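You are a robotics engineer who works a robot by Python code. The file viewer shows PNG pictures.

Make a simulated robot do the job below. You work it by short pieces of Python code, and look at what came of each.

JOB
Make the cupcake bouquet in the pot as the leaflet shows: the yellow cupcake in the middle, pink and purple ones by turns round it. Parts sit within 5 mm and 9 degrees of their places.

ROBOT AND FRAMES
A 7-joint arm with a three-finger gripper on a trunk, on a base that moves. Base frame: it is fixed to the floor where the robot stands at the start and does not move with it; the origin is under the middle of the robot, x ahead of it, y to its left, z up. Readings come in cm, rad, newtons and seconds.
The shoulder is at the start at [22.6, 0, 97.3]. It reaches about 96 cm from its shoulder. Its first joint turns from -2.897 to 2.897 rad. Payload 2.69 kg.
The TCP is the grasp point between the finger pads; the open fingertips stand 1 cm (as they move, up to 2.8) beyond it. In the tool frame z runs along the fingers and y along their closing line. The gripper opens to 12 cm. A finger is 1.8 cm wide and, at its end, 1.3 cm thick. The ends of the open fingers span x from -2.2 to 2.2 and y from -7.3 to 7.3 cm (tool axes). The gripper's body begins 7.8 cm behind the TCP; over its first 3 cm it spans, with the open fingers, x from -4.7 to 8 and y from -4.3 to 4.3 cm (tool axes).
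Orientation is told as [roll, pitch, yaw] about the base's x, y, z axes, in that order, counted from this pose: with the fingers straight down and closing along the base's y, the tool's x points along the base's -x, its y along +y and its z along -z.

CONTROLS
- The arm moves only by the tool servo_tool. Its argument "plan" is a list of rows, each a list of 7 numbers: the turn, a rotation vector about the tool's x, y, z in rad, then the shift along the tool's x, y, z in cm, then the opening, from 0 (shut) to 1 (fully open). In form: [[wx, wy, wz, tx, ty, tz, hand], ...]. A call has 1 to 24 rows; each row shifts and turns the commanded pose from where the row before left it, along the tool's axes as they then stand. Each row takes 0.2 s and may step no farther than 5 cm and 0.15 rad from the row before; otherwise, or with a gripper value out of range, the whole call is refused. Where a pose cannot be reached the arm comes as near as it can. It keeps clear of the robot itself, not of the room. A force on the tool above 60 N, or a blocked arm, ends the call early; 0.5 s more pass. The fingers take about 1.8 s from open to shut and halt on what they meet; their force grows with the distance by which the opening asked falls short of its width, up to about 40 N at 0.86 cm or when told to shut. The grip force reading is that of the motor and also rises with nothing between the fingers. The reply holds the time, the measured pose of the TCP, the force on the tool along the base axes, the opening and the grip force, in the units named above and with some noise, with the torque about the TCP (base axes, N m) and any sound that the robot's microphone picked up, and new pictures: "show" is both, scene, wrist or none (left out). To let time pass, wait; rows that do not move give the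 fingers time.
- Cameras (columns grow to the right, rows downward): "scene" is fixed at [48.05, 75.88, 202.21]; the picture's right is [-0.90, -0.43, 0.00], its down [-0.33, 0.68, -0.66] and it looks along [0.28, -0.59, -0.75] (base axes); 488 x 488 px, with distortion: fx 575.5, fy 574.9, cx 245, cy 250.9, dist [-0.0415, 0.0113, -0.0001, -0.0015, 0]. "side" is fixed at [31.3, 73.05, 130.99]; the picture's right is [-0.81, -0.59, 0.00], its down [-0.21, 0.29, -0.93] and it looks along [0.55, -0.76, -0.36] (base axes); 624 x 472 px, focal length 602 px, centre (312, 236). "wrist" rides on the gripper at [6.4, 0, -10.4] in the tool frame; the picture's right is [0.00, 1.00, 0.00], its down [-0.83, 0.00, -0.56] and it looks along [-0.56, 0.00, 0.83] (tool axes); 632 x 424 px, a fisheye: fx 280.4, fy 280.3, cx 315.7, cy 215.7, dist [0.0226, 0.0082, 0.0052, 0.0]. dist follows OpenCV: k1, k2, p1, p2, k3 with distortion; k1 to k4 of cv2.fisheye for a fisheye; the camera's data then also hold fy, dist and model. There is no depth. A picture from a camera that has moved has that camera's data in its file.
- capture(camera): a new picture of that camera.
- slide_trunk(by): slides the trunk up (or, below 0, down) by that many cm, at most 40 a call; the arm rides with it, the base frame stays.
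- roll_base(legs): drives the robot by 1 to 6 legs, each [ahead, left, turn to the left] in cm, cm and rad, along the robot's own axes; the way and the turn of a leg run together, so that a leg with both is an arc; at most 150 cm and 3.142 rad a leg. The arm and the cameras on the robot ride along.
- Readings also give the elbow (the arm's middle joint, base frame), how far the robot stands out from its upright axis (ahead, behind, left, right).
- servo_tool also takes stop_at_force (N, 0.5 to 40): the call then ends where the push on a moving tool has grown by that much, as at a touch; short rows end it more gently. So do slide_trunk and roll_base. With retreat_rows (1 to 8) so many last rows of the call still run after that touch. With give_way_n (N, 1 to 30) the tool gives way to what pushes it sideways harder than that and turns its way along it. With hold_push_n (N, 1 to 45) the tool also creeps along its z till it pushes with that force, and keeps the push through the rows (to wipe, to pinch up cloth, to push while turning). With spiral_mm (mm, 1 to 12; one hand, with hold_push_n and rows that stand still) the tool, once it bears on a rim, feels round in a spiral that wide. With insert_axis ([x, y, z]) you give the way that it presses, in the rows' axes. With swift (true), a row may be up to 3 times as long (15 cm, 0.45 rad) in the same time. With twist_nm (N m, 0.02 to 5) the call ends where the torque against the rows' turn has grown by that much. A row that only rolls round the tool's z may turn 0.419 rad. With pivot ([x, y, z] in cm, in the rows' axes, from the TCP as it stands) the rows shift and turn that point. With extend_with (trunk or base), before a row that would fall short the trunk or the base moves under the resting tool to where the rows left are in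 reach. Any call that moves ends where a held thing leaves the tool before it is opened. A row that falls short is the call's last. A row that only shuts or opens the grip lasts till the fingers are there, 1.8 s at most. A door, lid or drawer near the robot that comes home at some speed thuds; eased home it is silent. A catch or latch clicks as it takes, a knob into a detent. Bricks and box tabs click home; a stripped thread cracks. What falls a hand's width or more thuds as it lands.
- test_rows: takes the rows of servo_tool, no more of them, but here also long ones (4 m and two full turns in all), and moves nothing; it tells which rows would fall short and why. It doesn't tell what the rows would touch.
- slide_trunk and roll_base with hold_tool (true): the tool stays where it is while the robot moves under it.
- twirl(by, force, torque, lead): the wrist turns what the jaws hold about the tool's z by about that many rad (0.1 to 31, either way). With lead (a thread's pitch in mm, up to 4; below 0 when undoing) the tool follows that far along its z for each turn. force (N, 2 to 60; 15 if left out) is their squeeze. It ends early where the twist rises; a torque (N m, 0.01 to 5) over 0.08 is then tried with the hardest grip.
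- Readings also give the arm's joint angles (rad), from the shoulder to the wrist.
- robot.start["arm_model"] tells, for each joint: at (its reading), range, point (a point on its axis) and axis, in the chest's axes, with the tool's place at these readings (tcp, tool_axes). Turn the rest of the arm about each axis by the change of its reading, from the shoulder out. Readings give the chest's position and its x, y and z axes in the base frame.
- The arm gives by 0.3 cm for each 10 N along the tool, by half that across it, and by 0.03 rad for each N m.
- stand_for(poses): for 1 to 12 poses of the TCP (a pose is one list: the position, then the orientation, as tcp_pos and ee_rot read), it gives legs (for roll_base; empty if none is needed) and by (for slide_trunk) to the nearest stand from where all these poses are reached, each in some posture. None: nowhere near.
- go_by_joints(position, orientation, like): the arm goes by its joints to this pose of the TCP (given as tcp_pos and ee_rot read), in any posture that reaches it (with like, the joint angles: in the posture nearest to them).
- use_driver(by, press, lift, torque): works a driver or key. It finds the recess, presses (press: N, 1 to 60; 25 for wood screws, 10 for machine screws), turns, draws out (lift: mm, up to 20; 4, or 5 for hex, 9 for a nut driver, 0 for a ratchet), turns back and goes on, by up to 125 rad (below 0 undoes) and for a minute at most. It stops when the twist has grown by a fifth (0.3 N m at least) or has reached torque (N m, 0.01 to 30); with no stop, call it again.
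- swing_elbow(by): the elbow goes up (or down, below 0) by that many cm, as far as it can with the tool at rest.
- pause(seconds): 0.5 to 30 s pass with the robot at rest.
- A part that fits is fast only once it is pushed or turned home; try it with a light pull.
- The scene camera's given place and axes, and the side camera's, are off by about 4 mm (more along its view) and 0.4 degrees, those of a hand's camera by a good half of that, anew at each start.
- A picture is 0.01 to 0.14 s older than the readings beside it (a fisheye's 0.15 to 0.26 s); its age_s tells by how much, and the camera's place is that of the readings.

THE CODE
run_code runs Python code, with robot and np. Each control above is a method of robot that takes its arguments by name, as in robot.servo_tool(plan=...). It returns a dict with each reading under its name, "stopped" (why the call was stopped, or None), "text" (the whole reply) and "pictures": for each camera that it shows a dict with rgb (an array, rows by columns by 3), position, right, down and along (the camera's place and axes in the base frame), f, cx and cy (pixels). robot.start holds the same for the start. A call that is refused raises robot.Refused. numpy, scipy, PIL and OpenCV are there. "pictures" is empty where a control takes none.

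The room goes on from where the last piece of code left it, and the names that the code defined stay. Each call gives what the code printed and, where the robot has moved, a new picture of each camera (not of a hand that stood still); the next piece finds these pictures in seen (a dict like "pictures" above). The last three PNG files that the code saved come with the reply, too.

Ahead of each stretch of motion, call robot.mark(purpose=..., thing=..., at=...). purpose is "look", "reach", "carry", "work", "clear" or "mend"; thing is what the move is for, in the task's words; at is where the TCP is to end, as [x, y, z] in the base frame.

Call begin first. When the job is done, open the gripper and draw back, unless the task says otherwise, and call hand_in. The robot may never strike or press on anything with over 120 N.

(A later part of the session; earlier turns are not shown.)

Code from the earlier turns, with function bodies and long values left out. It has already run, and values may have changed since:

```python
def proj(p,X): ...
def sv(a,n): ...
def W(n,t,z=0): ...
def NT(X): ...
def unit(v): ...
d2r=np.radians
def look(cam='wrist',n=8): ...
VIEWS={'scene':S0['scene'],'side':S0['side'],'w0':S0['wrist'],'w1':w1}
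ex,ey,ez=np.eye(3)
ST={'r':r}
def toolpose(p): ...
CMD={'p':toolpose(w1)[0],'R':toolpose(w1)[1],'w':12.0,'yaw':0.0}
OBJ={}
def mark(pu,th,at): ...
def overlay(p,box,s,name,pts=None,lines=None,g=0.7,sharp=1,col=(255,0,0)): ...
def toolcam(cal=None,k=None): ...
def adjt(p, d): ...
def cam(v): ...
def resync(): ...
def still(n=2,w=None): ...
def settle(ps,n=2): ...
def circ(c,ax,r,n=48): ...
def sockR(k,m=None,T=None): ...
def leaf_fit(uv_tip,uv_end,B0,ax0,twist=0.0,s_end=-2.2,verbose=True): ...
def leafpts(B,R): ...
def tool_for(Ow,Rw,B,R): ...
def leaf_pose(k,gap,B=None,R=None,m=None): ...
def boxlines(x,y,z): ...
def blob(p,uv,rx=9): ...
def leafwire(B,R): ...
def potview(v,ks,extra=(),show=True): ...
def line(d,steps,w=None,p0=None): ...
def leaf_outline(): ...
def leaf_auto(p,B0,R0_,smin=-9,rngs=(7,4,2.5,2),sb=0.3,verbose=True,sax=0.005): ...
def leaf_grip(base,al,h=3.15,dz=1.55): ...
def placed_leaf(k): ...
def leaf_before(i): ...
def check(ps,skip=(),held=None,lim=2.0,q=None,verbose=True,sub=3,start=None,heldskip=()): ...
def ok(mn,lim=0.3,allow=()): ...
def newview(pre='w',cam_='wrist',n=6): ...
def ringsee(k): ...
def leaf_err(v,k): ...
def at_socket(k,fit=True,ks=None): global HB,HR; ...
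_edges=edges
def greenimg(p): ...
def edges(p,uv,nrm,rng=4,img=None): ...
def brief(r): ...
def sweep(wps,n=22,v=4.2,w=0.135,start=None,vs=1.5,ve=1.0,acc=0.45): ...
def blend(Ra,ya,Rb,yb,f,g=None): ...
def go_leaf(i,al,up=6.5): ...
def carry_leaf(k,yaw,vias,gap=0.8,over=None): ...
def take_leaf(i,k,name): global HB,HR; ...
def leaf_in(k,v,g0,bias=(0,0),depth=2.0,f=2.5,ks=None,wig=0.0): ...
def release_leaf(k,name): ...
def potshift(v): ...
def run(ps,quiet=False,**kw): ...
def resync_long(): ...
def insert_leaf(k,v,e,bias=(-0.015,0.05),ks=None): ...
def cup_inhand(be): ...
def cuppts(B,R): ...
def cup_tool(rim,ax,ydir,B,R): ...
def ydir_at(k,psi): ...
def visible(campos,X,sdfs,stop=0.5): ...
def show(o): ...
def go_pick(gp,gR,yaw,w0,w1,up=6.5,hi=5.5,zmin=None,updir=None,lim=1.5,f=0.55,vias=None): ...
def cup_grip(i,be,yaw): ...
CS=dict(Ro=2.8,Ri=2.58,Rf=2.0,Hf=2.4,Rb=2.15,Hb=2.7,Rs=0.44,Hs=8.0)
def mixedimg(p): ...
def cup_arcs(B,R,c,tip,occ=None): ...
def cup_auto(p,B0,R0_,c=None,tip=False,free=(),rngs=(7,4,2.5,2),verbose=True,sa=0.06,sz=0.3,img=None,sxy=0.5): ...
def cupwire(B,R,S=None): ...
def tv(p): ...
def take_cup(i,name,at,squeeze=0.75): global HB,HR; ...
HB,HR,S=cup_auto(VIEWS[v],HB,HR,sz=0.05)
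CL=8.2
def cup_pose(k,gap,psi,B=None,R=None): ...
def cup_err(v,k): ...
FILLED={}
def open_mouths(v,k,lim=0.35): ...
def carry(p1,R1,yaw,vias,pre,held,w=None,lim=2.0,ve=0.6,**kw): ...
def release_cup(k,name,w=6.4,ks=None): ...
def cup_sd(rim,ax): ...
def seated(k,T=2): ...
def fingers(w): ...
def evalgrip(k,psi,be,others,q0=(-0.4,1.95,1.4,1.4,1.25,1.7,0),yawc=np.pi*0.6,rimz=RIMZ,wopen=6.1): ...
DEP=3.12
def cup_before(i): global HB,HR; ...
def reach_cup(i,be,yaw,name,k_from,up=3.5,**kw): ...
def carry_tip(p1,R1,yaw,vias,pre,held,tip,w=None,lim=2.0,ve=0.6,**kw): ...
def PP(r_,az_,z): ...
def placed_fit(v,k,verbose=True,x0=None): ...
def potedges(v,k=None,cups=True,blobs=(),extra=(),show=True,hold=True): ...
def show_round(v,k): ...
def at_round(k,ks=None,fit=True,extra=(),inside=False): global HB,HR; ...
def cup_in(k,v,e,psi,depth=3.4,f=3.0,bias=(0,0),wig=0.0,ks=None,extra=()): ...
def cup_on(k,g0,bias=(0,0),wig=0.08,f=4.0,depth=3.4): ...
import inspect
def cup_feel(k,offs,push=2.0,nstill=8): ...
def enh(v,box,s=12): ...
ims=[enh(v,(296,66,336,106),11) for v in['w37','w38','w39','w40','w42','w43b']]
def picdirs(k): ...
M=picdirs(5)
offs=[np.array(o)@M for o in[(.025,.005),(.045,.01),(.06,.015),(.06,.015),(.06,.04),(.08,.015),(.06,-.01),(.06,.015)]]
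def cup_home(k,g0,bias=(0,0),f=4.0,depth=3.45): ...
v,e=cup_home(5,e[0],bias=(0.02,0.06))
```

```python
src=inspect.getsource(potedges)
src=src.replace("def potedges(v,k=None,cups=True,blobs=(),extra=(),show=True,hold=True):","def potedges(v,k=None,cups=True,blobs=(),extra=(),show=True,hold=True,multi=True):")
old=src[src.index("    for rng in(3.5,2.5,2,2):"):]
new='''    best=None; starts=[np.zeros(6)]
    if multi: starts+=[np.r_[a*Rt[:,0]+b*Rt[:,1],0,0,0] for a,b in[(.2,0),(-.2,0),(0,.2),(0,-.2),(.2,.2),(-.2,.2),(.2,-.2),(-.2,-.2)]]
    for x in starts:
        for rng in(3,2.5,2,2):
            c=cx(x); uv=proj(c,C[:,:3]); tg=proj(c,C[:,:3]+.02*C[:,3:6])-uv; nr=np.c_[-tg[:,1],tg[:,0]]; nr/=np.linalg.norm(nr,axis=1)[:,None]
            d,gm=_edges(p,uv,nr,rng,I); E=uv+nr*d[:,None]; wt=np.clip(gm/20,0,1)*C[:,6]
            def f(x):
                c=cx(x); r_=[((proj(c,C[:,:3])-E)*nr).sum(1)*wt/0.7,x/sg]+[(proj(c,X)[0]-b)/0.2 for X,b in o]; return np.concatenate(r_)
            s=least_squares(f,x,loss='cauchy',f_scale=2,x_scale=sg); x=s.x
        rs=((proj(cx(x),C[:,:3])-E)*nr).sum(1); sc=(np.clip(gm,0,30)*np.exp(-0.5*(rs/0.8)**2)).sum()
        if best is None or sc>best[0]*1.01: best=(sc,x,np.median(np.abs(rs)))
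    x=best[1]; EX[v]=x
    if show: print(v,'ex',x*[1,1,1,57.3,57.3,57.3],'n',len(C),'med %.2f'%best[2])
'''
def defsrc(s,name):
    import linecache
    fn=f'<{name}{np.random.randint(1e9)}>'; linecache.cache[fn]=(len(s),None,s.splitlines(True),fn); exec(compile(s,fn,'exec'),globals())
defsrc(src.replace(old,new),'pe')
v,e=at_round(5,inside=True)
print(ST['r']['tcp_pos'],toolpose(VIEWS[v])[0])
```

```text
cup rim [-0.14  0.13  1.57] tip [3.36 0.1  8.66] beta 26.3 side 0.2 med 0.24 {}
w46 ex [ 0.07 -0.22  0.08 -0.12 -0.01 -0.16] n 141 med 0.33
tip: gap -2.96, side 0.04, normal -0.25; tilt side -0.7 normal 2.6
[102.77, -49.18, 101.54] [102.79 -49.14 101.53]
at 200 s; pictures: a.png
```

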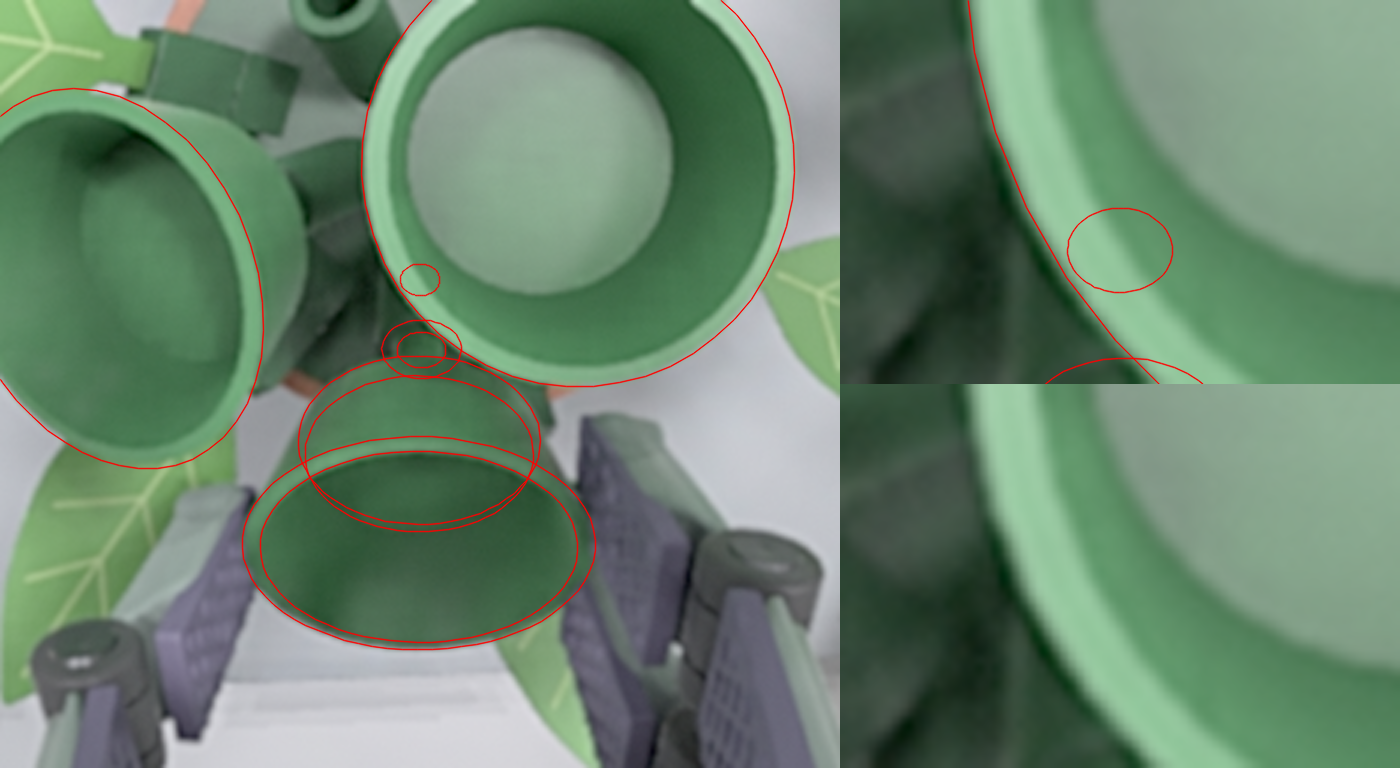

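```python
def letgo_cup(k,name,w=6.4,blobs=(),x0=None):
    mark('clear',name,CMD['p']+4*sockR(k)[1]); resync(); run(still(3,w),quiet=True)
    v=newview(); potedges(v,'no',hold=False,blobs=blobs); B,R=placed_fit(v,k,x0=x0)
    FILLED[k]=(B,R[:,2]); OBJ[f'u{k}']=cup_sd(*FILLED[k])
    ls=[circ(rim,a,CS[r_]) for rim,a in FILLED.values() for r_ in('Ro','Ri')]
    sv(overlay(cam(v),(140,0,490,260),3.5,None,lines=ls,g=0.7),'a.png'); print(ST['r']['contact_force'],ST['r']['grip_width']); return v
v=letgo_cup(5,'ring cup 2')
```

```text
w47 ex [-0.03 -0.1   0.   -0.16  0.01 -0.16] n 142 med 0.35
cup 5 depth 3.11 tilt side 0.0 normal -4.4 score 1501
[-0.5, -0.7, 0.9] 6.34
at 201 s; pictures: scene, wrist, side, a.png
```

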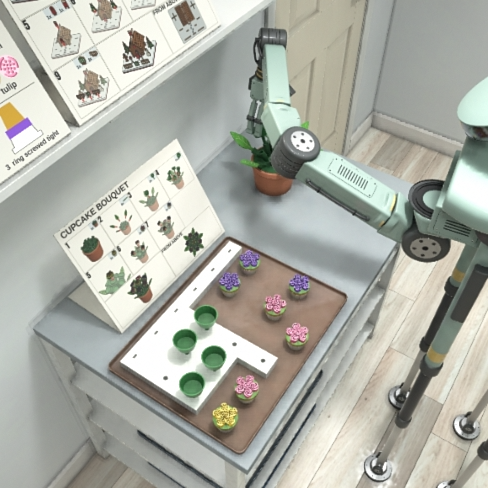

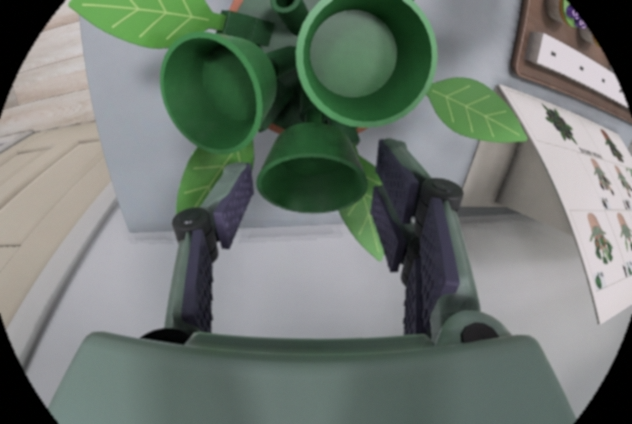

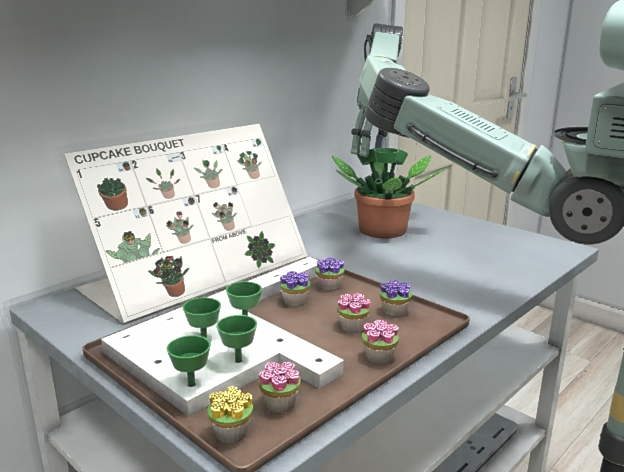

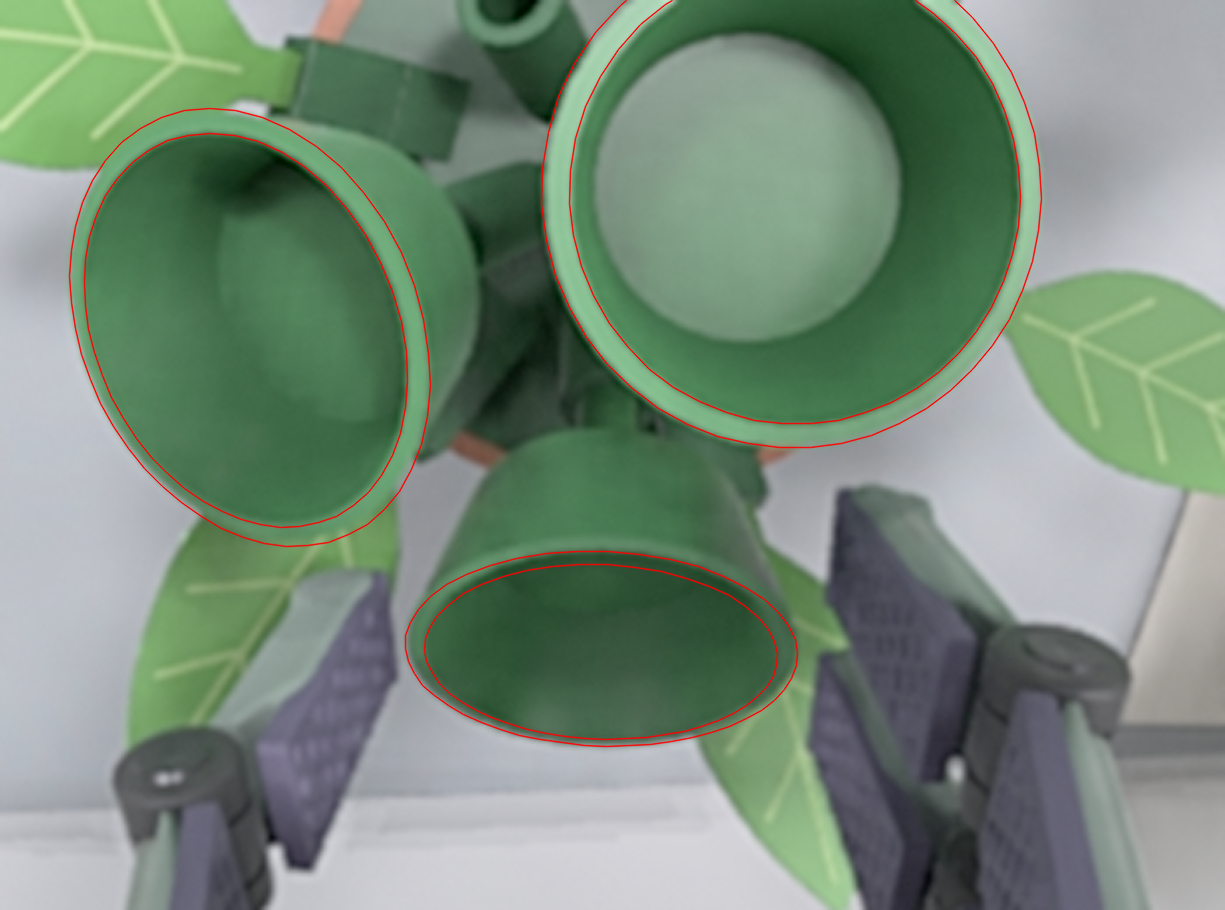

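```python
for x0 in([0,0.0,0],[0,-0.01,-0.15],[0,-0.02,-0.25]):
    B,R=placed_fit(v,5,x0=x0)
B,R=placed_fit(v,5,x0=[0,0.0,0])
ls=[circ(B,R[:,2],CS[r_]) for r_ in('Ro','Ri')]
sv(overlay(cam(v),(240,130,390,230),7,None,lines=ls,g=0.7),'a.png')
```

```text
cup 5 depth 3.10 tilt side 0.1 normal -3.8 score 1487
cup 5 depth 3.09 tilt side -0.2 normal -2.7 score 1445
cup 5 depth 3.09 tilt side -0.2 normal -2.7 score 1442
cup 5 depth 3.10 tilt side 0.1 normal -3.8 score 1487
at 201 s; pictures: a.png
```

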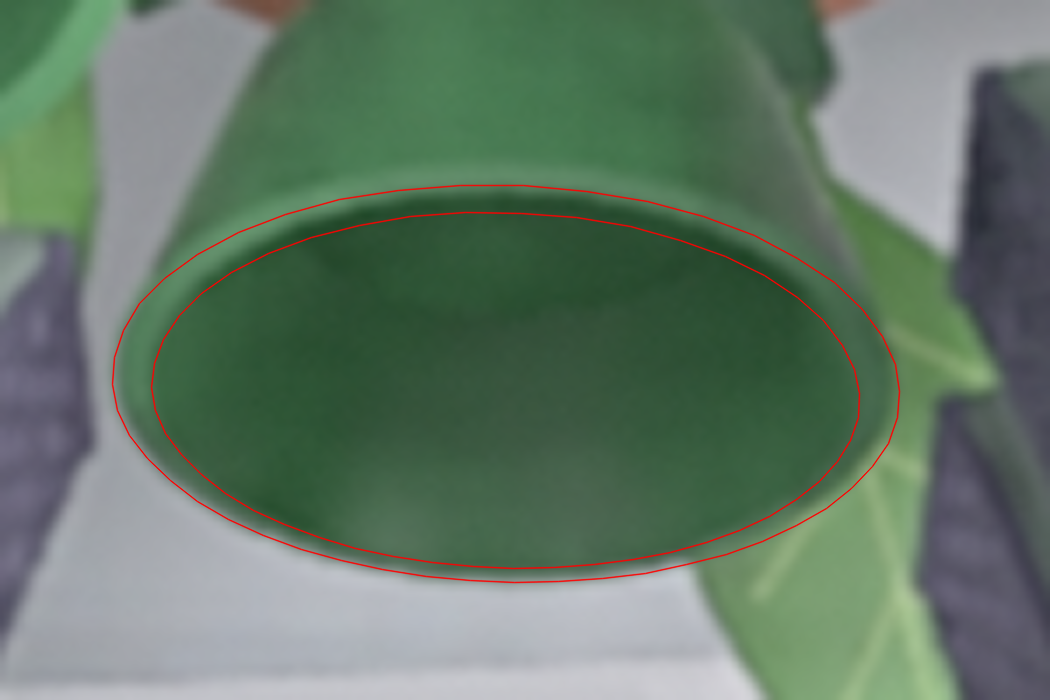

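```python
m,ax,t=sockR(5); n=np.cross(ax,t); a=unit(ax-0.036*n); FILLED[5]=(m-1.4*ax+(CL-DEP+1.4)*a,a); OBJ['u5']=cup_sd(*FILLED[5])
def oth(ks): return [cup_sd(*seated(j)) if j is not None else OBJ['uNone'] for j in ks]
for psi in(100,105,110,115,120):
    for be in(14,20):
        r=evalgrip(0,d2r(psi),d2r(be),oth([None,4,5]),yawc=d2r(56)); print({k:v for k,v in r.items()})
print(ST['r']['joint angles'],CMD['yaw'])
```

```text
{'psi': 100, 'be': 14, 'cl': np.float64(0.4), 'room': np.float64(4.5), 'ik': np.float64(0.0), 'yaw': 48, 'vis': np.float64(0.81), 'q': array([-0.34,  1.93,  1.44,  1.02,  1.06,  1.94,  1.48]), 'd': np.float64(66.3)}
{'psi': 100, 'be': 20, 'cl': np.float64(0.41), 'room': np.float64(4.3), 'ik': np.float64(0.0), 'yaw': 47, 'vis': np.float64(1.15), 'q': array([-0.34,  1.96,  1.45,  1.09,  1.11,  1.92,  1.46]), 'd': np.float64(65.3)}
{'psi': 105, 'be': 14, 'cl': np.float64(0.75), 'room': np.float64(4.0), 'ik': np.float64(0.0), 'yaw': 52, 'vis': np.float64(0.81), 'q': array([-0.32,  1.93,  1.45,  0.99,  1.05,  1.96,  1.41]), 'd': np.float64(66.7)}
{'psi': 105, 'be': 20, 'cl': np.float64(0.73), 'room': np.float64(4.4), 'ik': np.float64(0.0), 'yaw': 52, 'vis': np.float64(1.15), 'q': array([-0.32,  1.96,  1.48,  1.05,  1.11,  1.94,  1.39]), 'd': np.float64(65.9)}
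{'psi': 110, 'be': 14, 'cl': np.float64(1.09), 'room': np.float64(3.5), 'ik': np.float64(0.0), 'yaw': 57, 'vis': np.float64(0.81), 'q': array([-0.3 ,  1.93,  1.47,  0.96,  1.05,  1.98,  1.34]), 'd': np.float64(67.1)}
{'psi': 110, 'be': 20, 'cl': np.float64(1.1), 'room': np.float64(4.5), 'ik': np.float64(0.0), 'yaw': 56, 'vis': np.float64(1.15), 'q': array([-0.29,  1.97,  1.5 ,  1.01,  1.1 ,  1.97,  1.33]), 'd': np.float64(66.5)}
{'psi': 115, 'be': 14, 'cl': np.float64(1.26), 'room': np.float64(3.0), 'ik': np.float64(0.0), 'yaw': 62, 'vis': np.float64(0.81), 'q': array([-0.28,  2.01,  1.64,  0.93,  0.91,  1.94,  1.32]), 'd': np.float64(67.6)}
{'psi': 115, 'be': 20, 'cl': np.float64(1.05), 'room': np.float64(3.9), 'ik': np.float64(0.0), 'yaw': 61, 'vis': np.float64(1.15), 'q': array([-0.26,  2.03,  1.64,  0.96,  0.99,  1.95,  1.3 ]), 'd': np.float64(67.1)}
{'psi': 120, 'be': 14, 'cl': np.float64(1.0), 'room': np.float64(2.5), 'ik': np.float64(0.0), 'yaw': 66, 'vis': np.float64(0.81), 'q': array([-0.25,  2.03,  1.69,  0.89,  0.88,  1.95,  1.25]), 'd': np.float64(68.0)}
{'psi': 120, 'be': 20, 'cl': np.float64(0.84), 'room': np.float64(3.2), 'ik': np.float64(0.0), 'yaw': 66, 'vis': np.float64(1.15), 'q': array([-0.23,  2.05,  1.71,  0.91,  0.95,  1.96,  1.25]), 'd': np.float64(67.7)}
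[-0.166, 1.929, 1.471, 1.203, 1.381, 1.906, 2.166] -0.07980309523925404
at 201 s; pictures: none, as the robot has not moved
```

```python
print(reach_cup(4,20,82.2,'ring cup 3',5,up=4.0,vias=[(W(102,-24,106.3),0.2),(W(87,12,102),0.65)]))
```

```text
speed x1.22
24 rows; ikerr 0.00 q_end [-1.7   1.77  1.5   1.54  1.71  1.55  1.86] margin [1.16 0.1  1.07 0.64 1.15 0.06 0.77] elbow z min 111 near: [('fing-u5', 0.3, 0), ('fing-c4', 0.5, 19), ('fing-u4', 1.2, 0), ('fing-uNone', 1.5, 0)]
t 206.2 stop:  | tcp [79.62 37.8  92.15] F [1.0, -0.6, 0.0] w 6.76 gf 0.0 q [-1.7   1.73  1.45  1.54  1.75  1.59  1.87] el [ 46.31  16.55 109.31] trunk 0.4
    ['mean force: [-0.28, -0.13, -0.02]']
    off cmd (n,t,z) [ 0.28 -0.06  0.24] deg [ 0.14 -0.08 -0.13]
    servo err [ 0.28 -0.06  0.24] [ 0.14 -0.08 -0.13]
cup rim [-0.47  0.43  1.95] tip [2.31 0.41 9.35] beta 20.6 side 0.1 med 0.23 {}
   expected [-0.16  0.35  1.9 ]
True
at 206 s; pictures: scene, wrist, side, a.png
```

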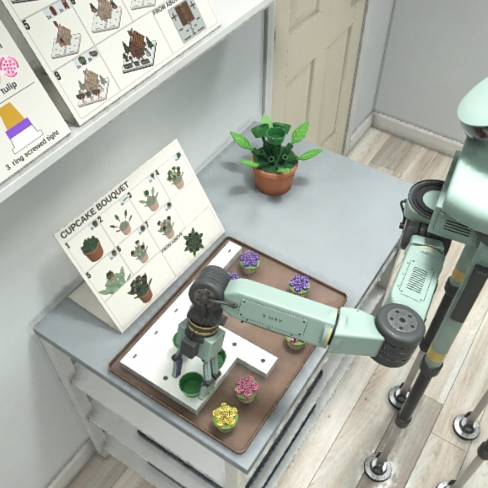

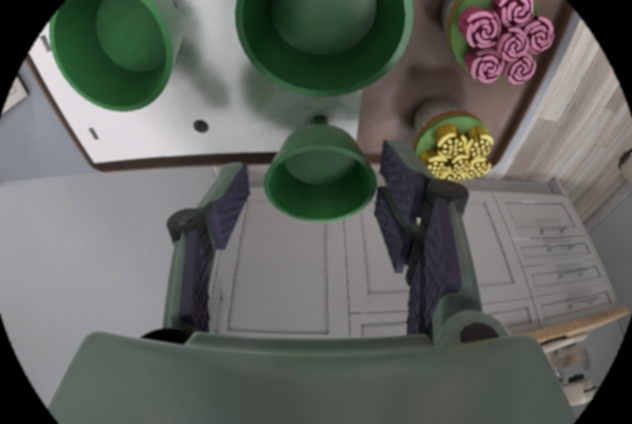

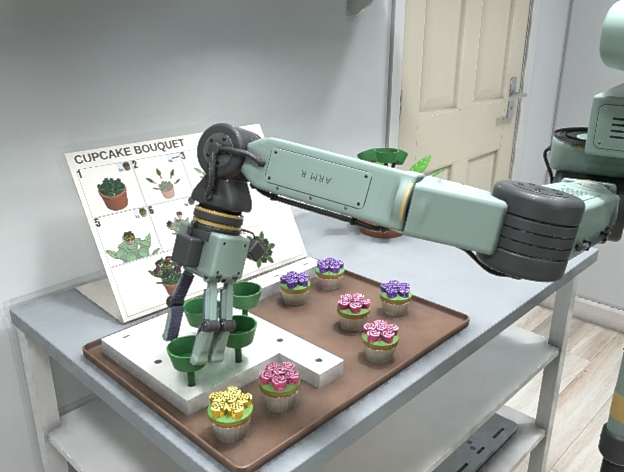

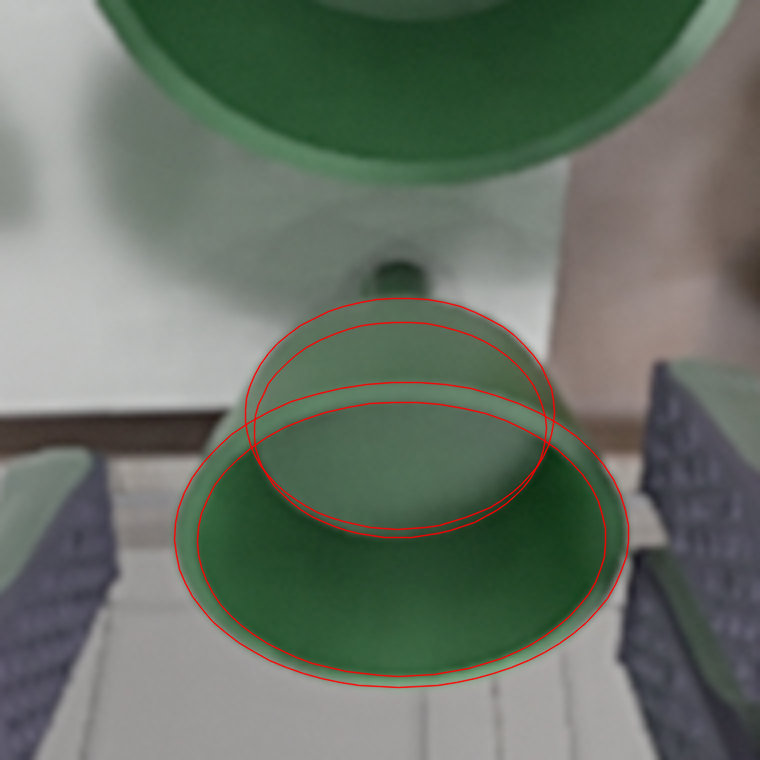

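```python
vc4=newview()
k,psi=0,d2r(107)
take_cup(4,'ring cup 3',cup_pose(k,-DEP,psi)[0],squeeze=0.95)
p1,R1=cup_pose(k,0.9,psi); ax=sockR(k)[1]
print(NT(CMD['p']),NT(p1),NT(sockR(k)[0]),NT(CMD['p']+CMD['R']@(HB-CL*HR[:,2])))
ps,mn=carry_tip(p1,R1,d2r(54),[(W(80.5,36,92.5),0.03),(W(93,2,98),0.45),(PP(12,70,99.2),0.8)],[1.2*ax],cuppts(HB,HR),HB-CL*HR[:,2]); print(ok(mn))
```

```text
grip 5.46 24.5 F [-0.7, 0.6, -1.0]
cup rim [-0.2   0.12  1.63] tip [2.61 0.01 9.01] beta 20.8 side 0.8 med 0.29 {}
[79.42 38.02 95.27] [108.54 -27.02 104.83] [105.19 -29.97  95.23] [79.43 38.68 85.61]
24 rows; ikerr 0.00 q_end [-0.29  2.01  1.57  1.02  1.05  1.93  1.4 ] margin [1.18 0.08 1.   0.92 1.16 0.01 1.09] elbow z min 112 near: [('held-f1', 0.4, 16), ('held-tubes', 1.1, 20), ('arm-shelf', 1.4, 15), ('held-foam', 1.4, 0)]
True
at 209 s; pictures: scene, wrist, side
```

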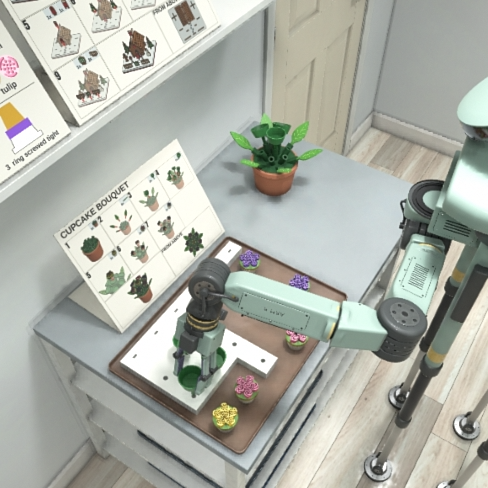

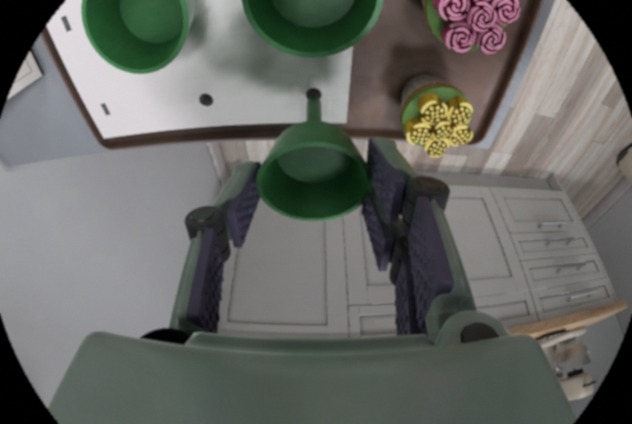

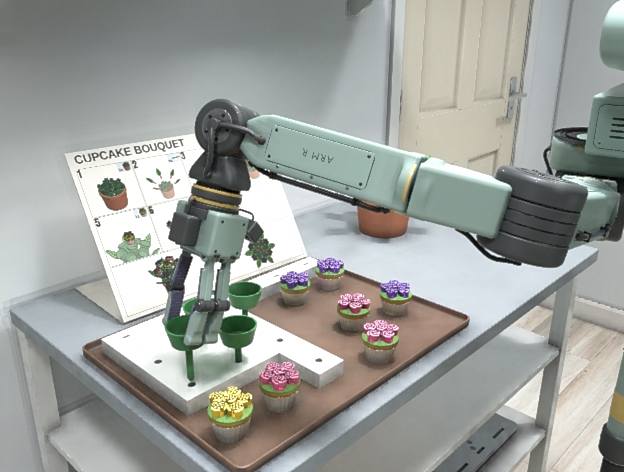

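```python
tip=HB-CL*HR[:,2]
for vs in([(PP(12,95,99.0),0.75),(PP(7,70,98.6),0.95)],[(PP(13,92,99.5),0.75),(PP(7.5,62,98.6),0.95)],[(PP(10,85,99.2),0.8)],[(PP(11,90,99.2),0.75),(PP(6.6,66,98.0),0.95)]):
    ps,mn=carry_tip(p1,R1,d2r(54),[(W(80.5,36,92.5),0.03),(W(92,2,98),0.45)]+vs,[1.0*ax],cuppts(HB,HR),tip,lim=2.5)
```

```text
24 rows; ikerr 0.00 q_end [-0.29  2.01  1.56  1.02  1.05  1.93  1.39] margin [1.18 0.06 1.   0.91 1.16 0.03 1.09] elbow z min 112 near: [('held-tubes', 1.1, 20), ('held-foam', 1.4, 0), ('arm-shelf', 1.6, 15), ('held-u5', 2.4, 20)]
24 rows; ikerr 0.00 q_end [-0.29  2.01  1.57  1.02  1.05  1.93  1.39] margin [1.18 0.06 1.   0.9  1.16 0.02 1.09] elbow z min 112 near: [('arm-shelf', 1.0, 15), ('held-tubes', 1.1, 20), ('held-foam', 1.4, 0), ('held-f1', 2.1, 16), ('held-u5', 2.4, 20)]
24 rows; ikerr 0.00 q_end [-0.29  2.01  1.56  1.02  1.05  1.93  1.39] margin [1.18 0.07 1.   0.9  1.16 0.03 1.09] elbow z min 112 near: [('held-tubes', 1.1, 20), ('held-foam', 1.4, 0), ('arm-shelf', 1.4, 15), ('held-f1', 2.2, 16), ('held-u5', 2.4, 20)]
24 rows; ikerr 0.00 q_end [-0.29  2.    1.56  1.02  1.05  1.93  1.39] margin [1.18 0.06 1.   0.9  1.16 0.04 1.09] elbow z min 112 near: [('held-tubes', 1.1, 20), ('arm-shelf', 1.4, 15), ('held-foam', 1.4, 0), ('held-f1', 2.4, 16), ('held-u5', 2.4, 20)]
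at 209 s; pictures: none, as the robot has not moved
```

```python
ps,mn=carry_tip(p1,R1,d2r(54),[(W(80.5,36,92.5),0.03),(W(92,2,98),0.45),(PP(12,95,98.9),0.75),(PP(7,70,98.4),0.95)],[1.0*ax],cuppts(HB,HR),tip,lim=2.5)
assert ok(mn); r=run(ps); v,e=at_round(k)
sv(enh(v,(296,56,336,96),14),'b.png')
```

```text
24 rows; ikerr 0.00 q_end [-0.29  2.01  1.56  1.02  1.05  1.93  1.39] margin [1.18 0.06 1.   0.91 1.16 0.03 1.09] elbow z min 112 near: [('held-tubes', 1.1, 20), ('held-foam', 1.4, 0), ('arm-shelf', 1.7, 15), ('held-u5', 2.4, 20), ('held-f1', 2.5, 16)]
t 214.2 stop:  | tcp [108.46 -27.06 104.82] F [0.9, -0.7, -0.3] w 5.46 gf 24.2 q [-0.29  1.95  1.46  1.02  1.14  1.98  1.36] el [ 84.05  -8.17 117.04] trunk 0.4
    ['mean force: [-0.27, -0.08, -0.08]']
    off cmd (n,t,z) [-0.05  0.01 -0.02] deg [-0.12  0.05  0.02]
    servo err [-0.05  0.01 -0.02] [-0.12  0.05  0.02]
cup rim [-0.18  0.13  1.62] tip [2.59 0.03 9.02] beta 20.5 side 0.7 med 0.21 {}
w49 ex [ 0.11 -0.15  0.08 -0.02 -0.22 -0.02] n 161 med 0.58
tip: gap 0.76, side -0.09, normal 0.01; tilt side -0.1 normal 0.3
at 214 s; pictures: scene, wrist, side, a.png, b.png
```

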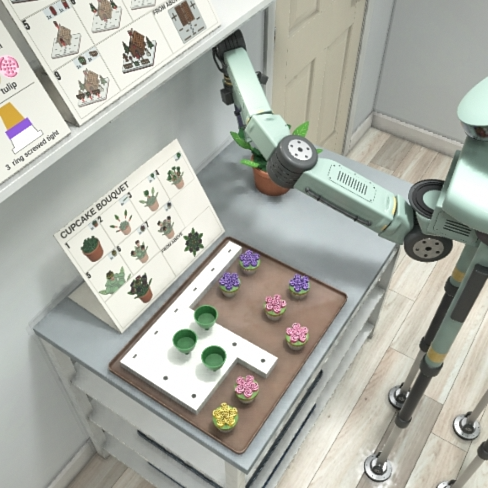

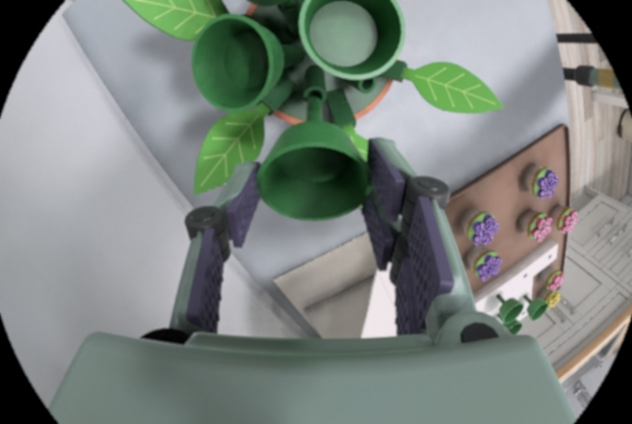

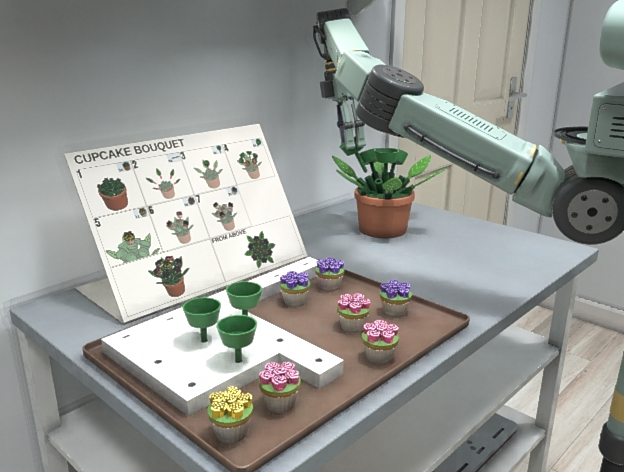

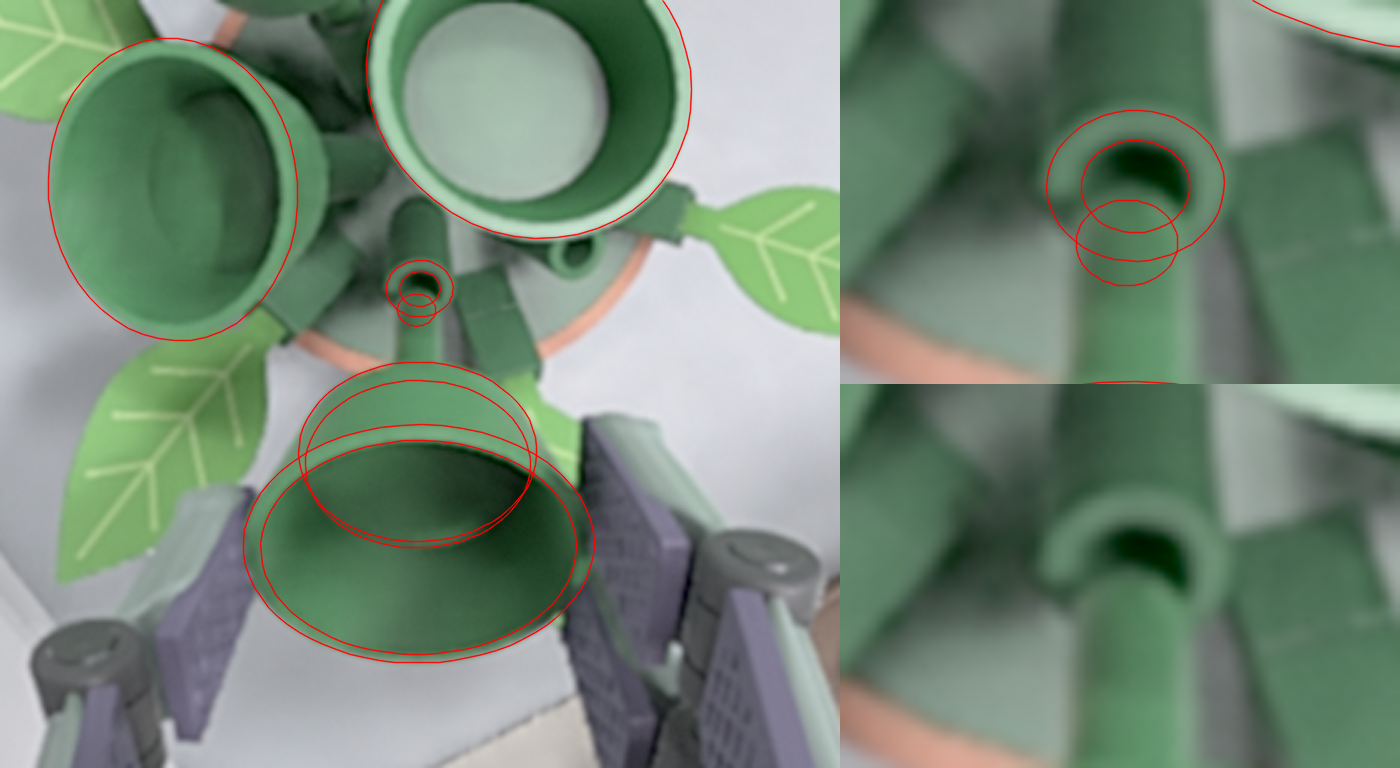

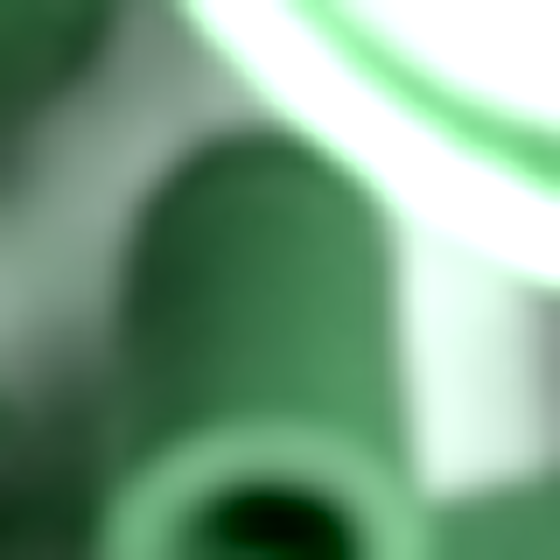

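```python
def stem_fix(v):
    """sideways tilt of the held cup from the stem's two edges"""
    global HR
    p=VIEWS[v]; c=toolcam(); I=mixedimg(p); ds=[]
    for h in np.arange(CL-2.2,CL-0.5,0.2):
        X=HB-h*HR[:,2]; uv=proj(c,np.array([X-0.48*ey,X+0.48*ey])); nr=np.array([[1.,0],[1,0]])
        d,gm=_edges(p,uv,nr,2.0,I); sc=(uv[1,0]-uv[0,0])/0.96; ds.append((h,d.mean()/sc,(d[1]-d[0])/sc/2+0.48,gm.min()))
    ds=np.array(ds); print(ds.T); return ds
def approach(k,e,tgt=(-0.05,0,0.02)):
    resync(); c,ax,t=sockR(k); n=np.cross(ax,t); p0=CMD['p'].copy(); d=(tgt[0]-e[0])*ax; l=(tgt[1]-e[1])*t+(tgt[2]-e[2])*n
    ps=settle([dict(CMD,p=p0+d*s+l*min(1,s*1.6)) for s in(.3,.6,.85,1)],3)
    run(ps,quiet=True,stop_at_force=2.5); return at_round(k)
def tipzoom(v,s=14):
    u0=proj(toolcam(),HB-CL*HR[:,2])[0].round().astype(int); import cv2
    im=VIEWS[v]['rgb'].astype(np.float32)[u0[1]-20:u0[1]+20,u0[0]-20:u0[0]+20]; im=cv2.resize(im,None,fx=s,fy=s,interpolation=cv2.INTER_CUBIC)
    lo,hi=np.percentile(im[...,1],[0.5,90]); return (np.clip((im-lo*.6)/(hi*1.1-lo*.6),0,1)**0.85*255).astype(np.uint8)
mark('work','ring cup 3',cup_pose(k,-DEP,psi)[0])
v0=v; v,e=approach(k,e,(-0.05,-0.08,0.02)); sv(np.hstack([tipzoom(v0),tipzoom(v)]),'b.png')
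```

```text
cup rim [-0.18  0.13  1.62] tip [2.59 0.03 9.02] beta 20.5 side 0.7 med 0.22 {}
w50 ex [ 0.08  0.05  0.08  0.08 -0.46  0.04] n 156 med 0.59
tip: gap -0.01, side -0.07, normal -0.10; tilt side -0.1 normal 0.7
at 216 s; pictures: scene, wrist, side, a.png, b.png
```

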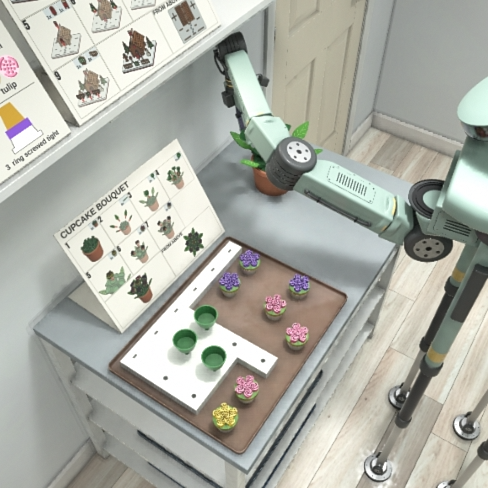

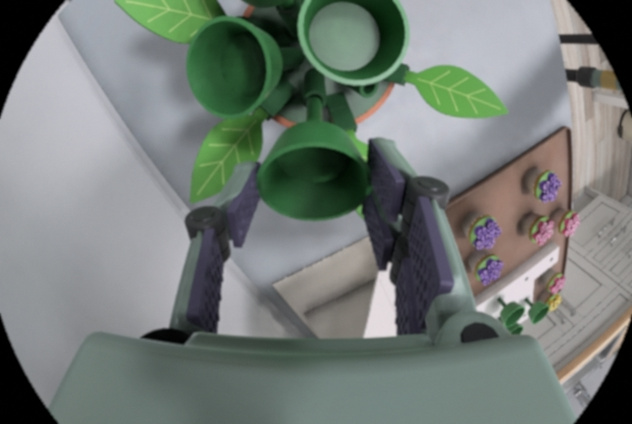

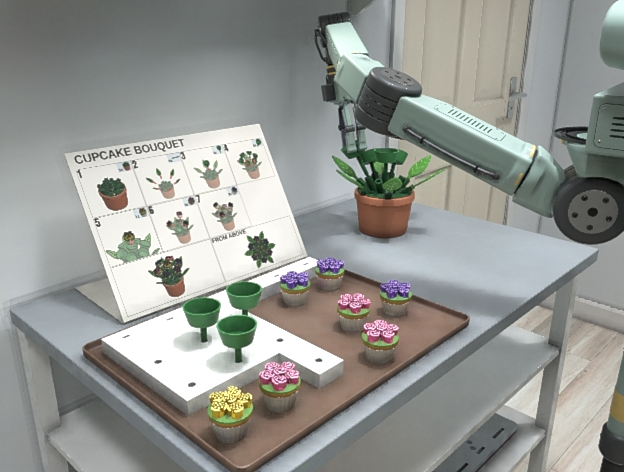

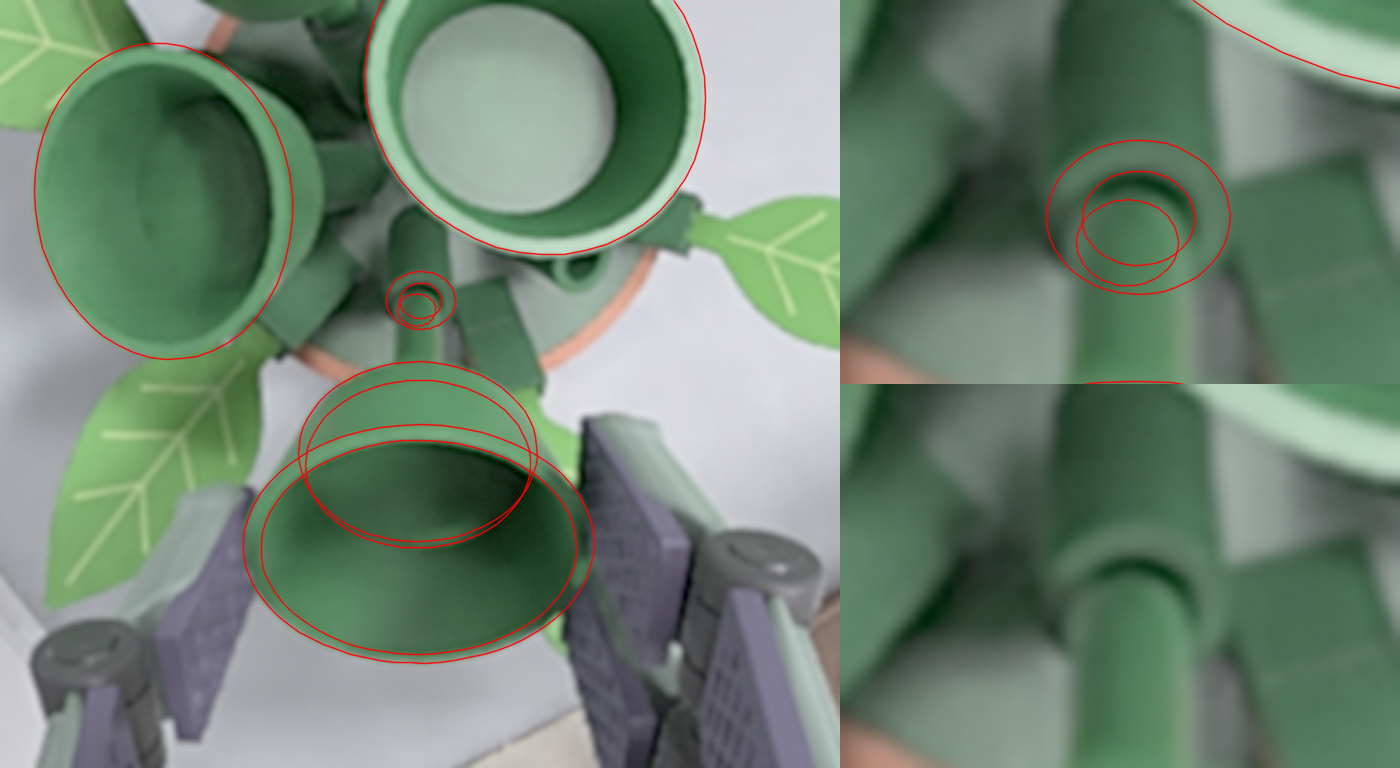

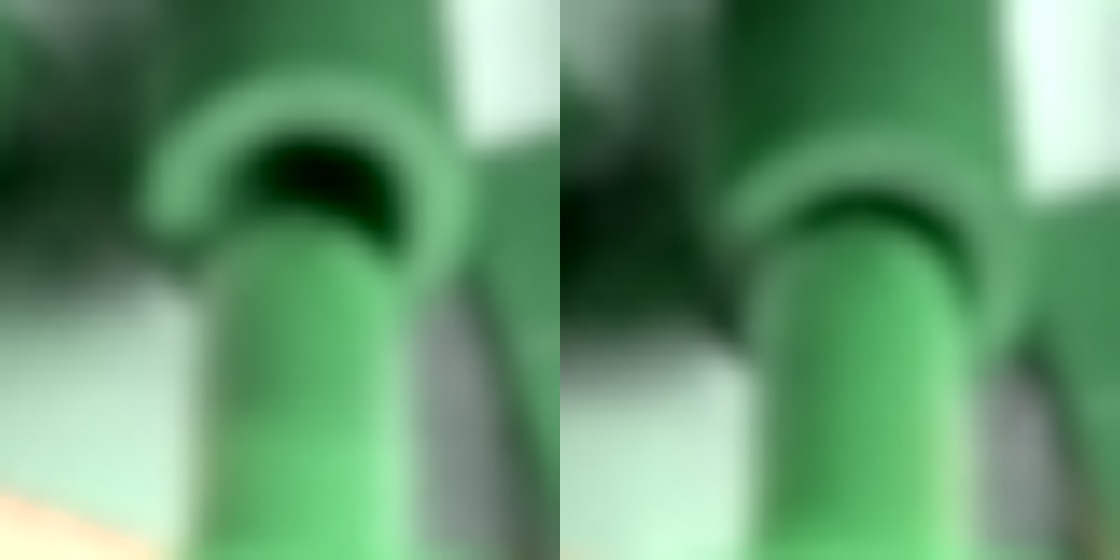

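```python
def cup_slide(k,g0,pic=(0,0),f=3.0,depth=3.45):
    resync(); c,ax,t=sockR(k); n=np.cross(ax,t); p0=CMD['p'].copy(); b=np.array(pic)@picdirs(k); l=b[0]*t+b[1]*n
    G=[g-g0 for g in [-.08,-.16,-.24,-.33,-.48,-.75,-1.05,-1.45,-1.85,-2.2,-2.5,-2.72]+list(np.arange(-2.88,-depth-0.01,-0.12)) if g-g0<-0.04]
    r=run([dict(CMD,p=p0+g*ax+l) for g in G][:24],stop_at_force=f,quiet=True)
    r=robot.pause(seconds=0.5); ST['r']=r; print('force',r['text'].split('mean force:')[1][:22])
    return at_round(k,inside=True)
v0=v; v,e=cup_slide(k,e[0],(0.025,0.035)); sv(np.hstack([tipzoom(v0),tipzoom(v)]),'b.png')
```

```text
t 217.5 stop: stopped in row 6: the force on the tool changed by as much a | tcp [108.13 -27.41 103.98] F [0.9, -0.5, 0.8] w 5.46 gf 23.9 q [-0.31  1.94  1.46  1.07  1.14  1.96  1.34] el [ 83.63  -7.72 116.77] trunk 0.3
    off cmd (n,t,z) [0.88 1.08 2.86] deg [-0.05  0.01 -0.02]
force  [0.37, -0.11, 0.33]
w
cup rim [-0.18  0.13  1.61] tip [2.6  0.04 9.01] beta 20.6 side 0.7 med 0.22 {}
w51 ex [ 0.05 -0.04  0.21 -0.03  0.   -0.11] n 135 med 0.64
tip: gap -0.29, side -0.01, normal 0.09; tilt side 0.0 normal 0.1
at 218 s; pictures: scene, wrist, side, a.png, b.png
```

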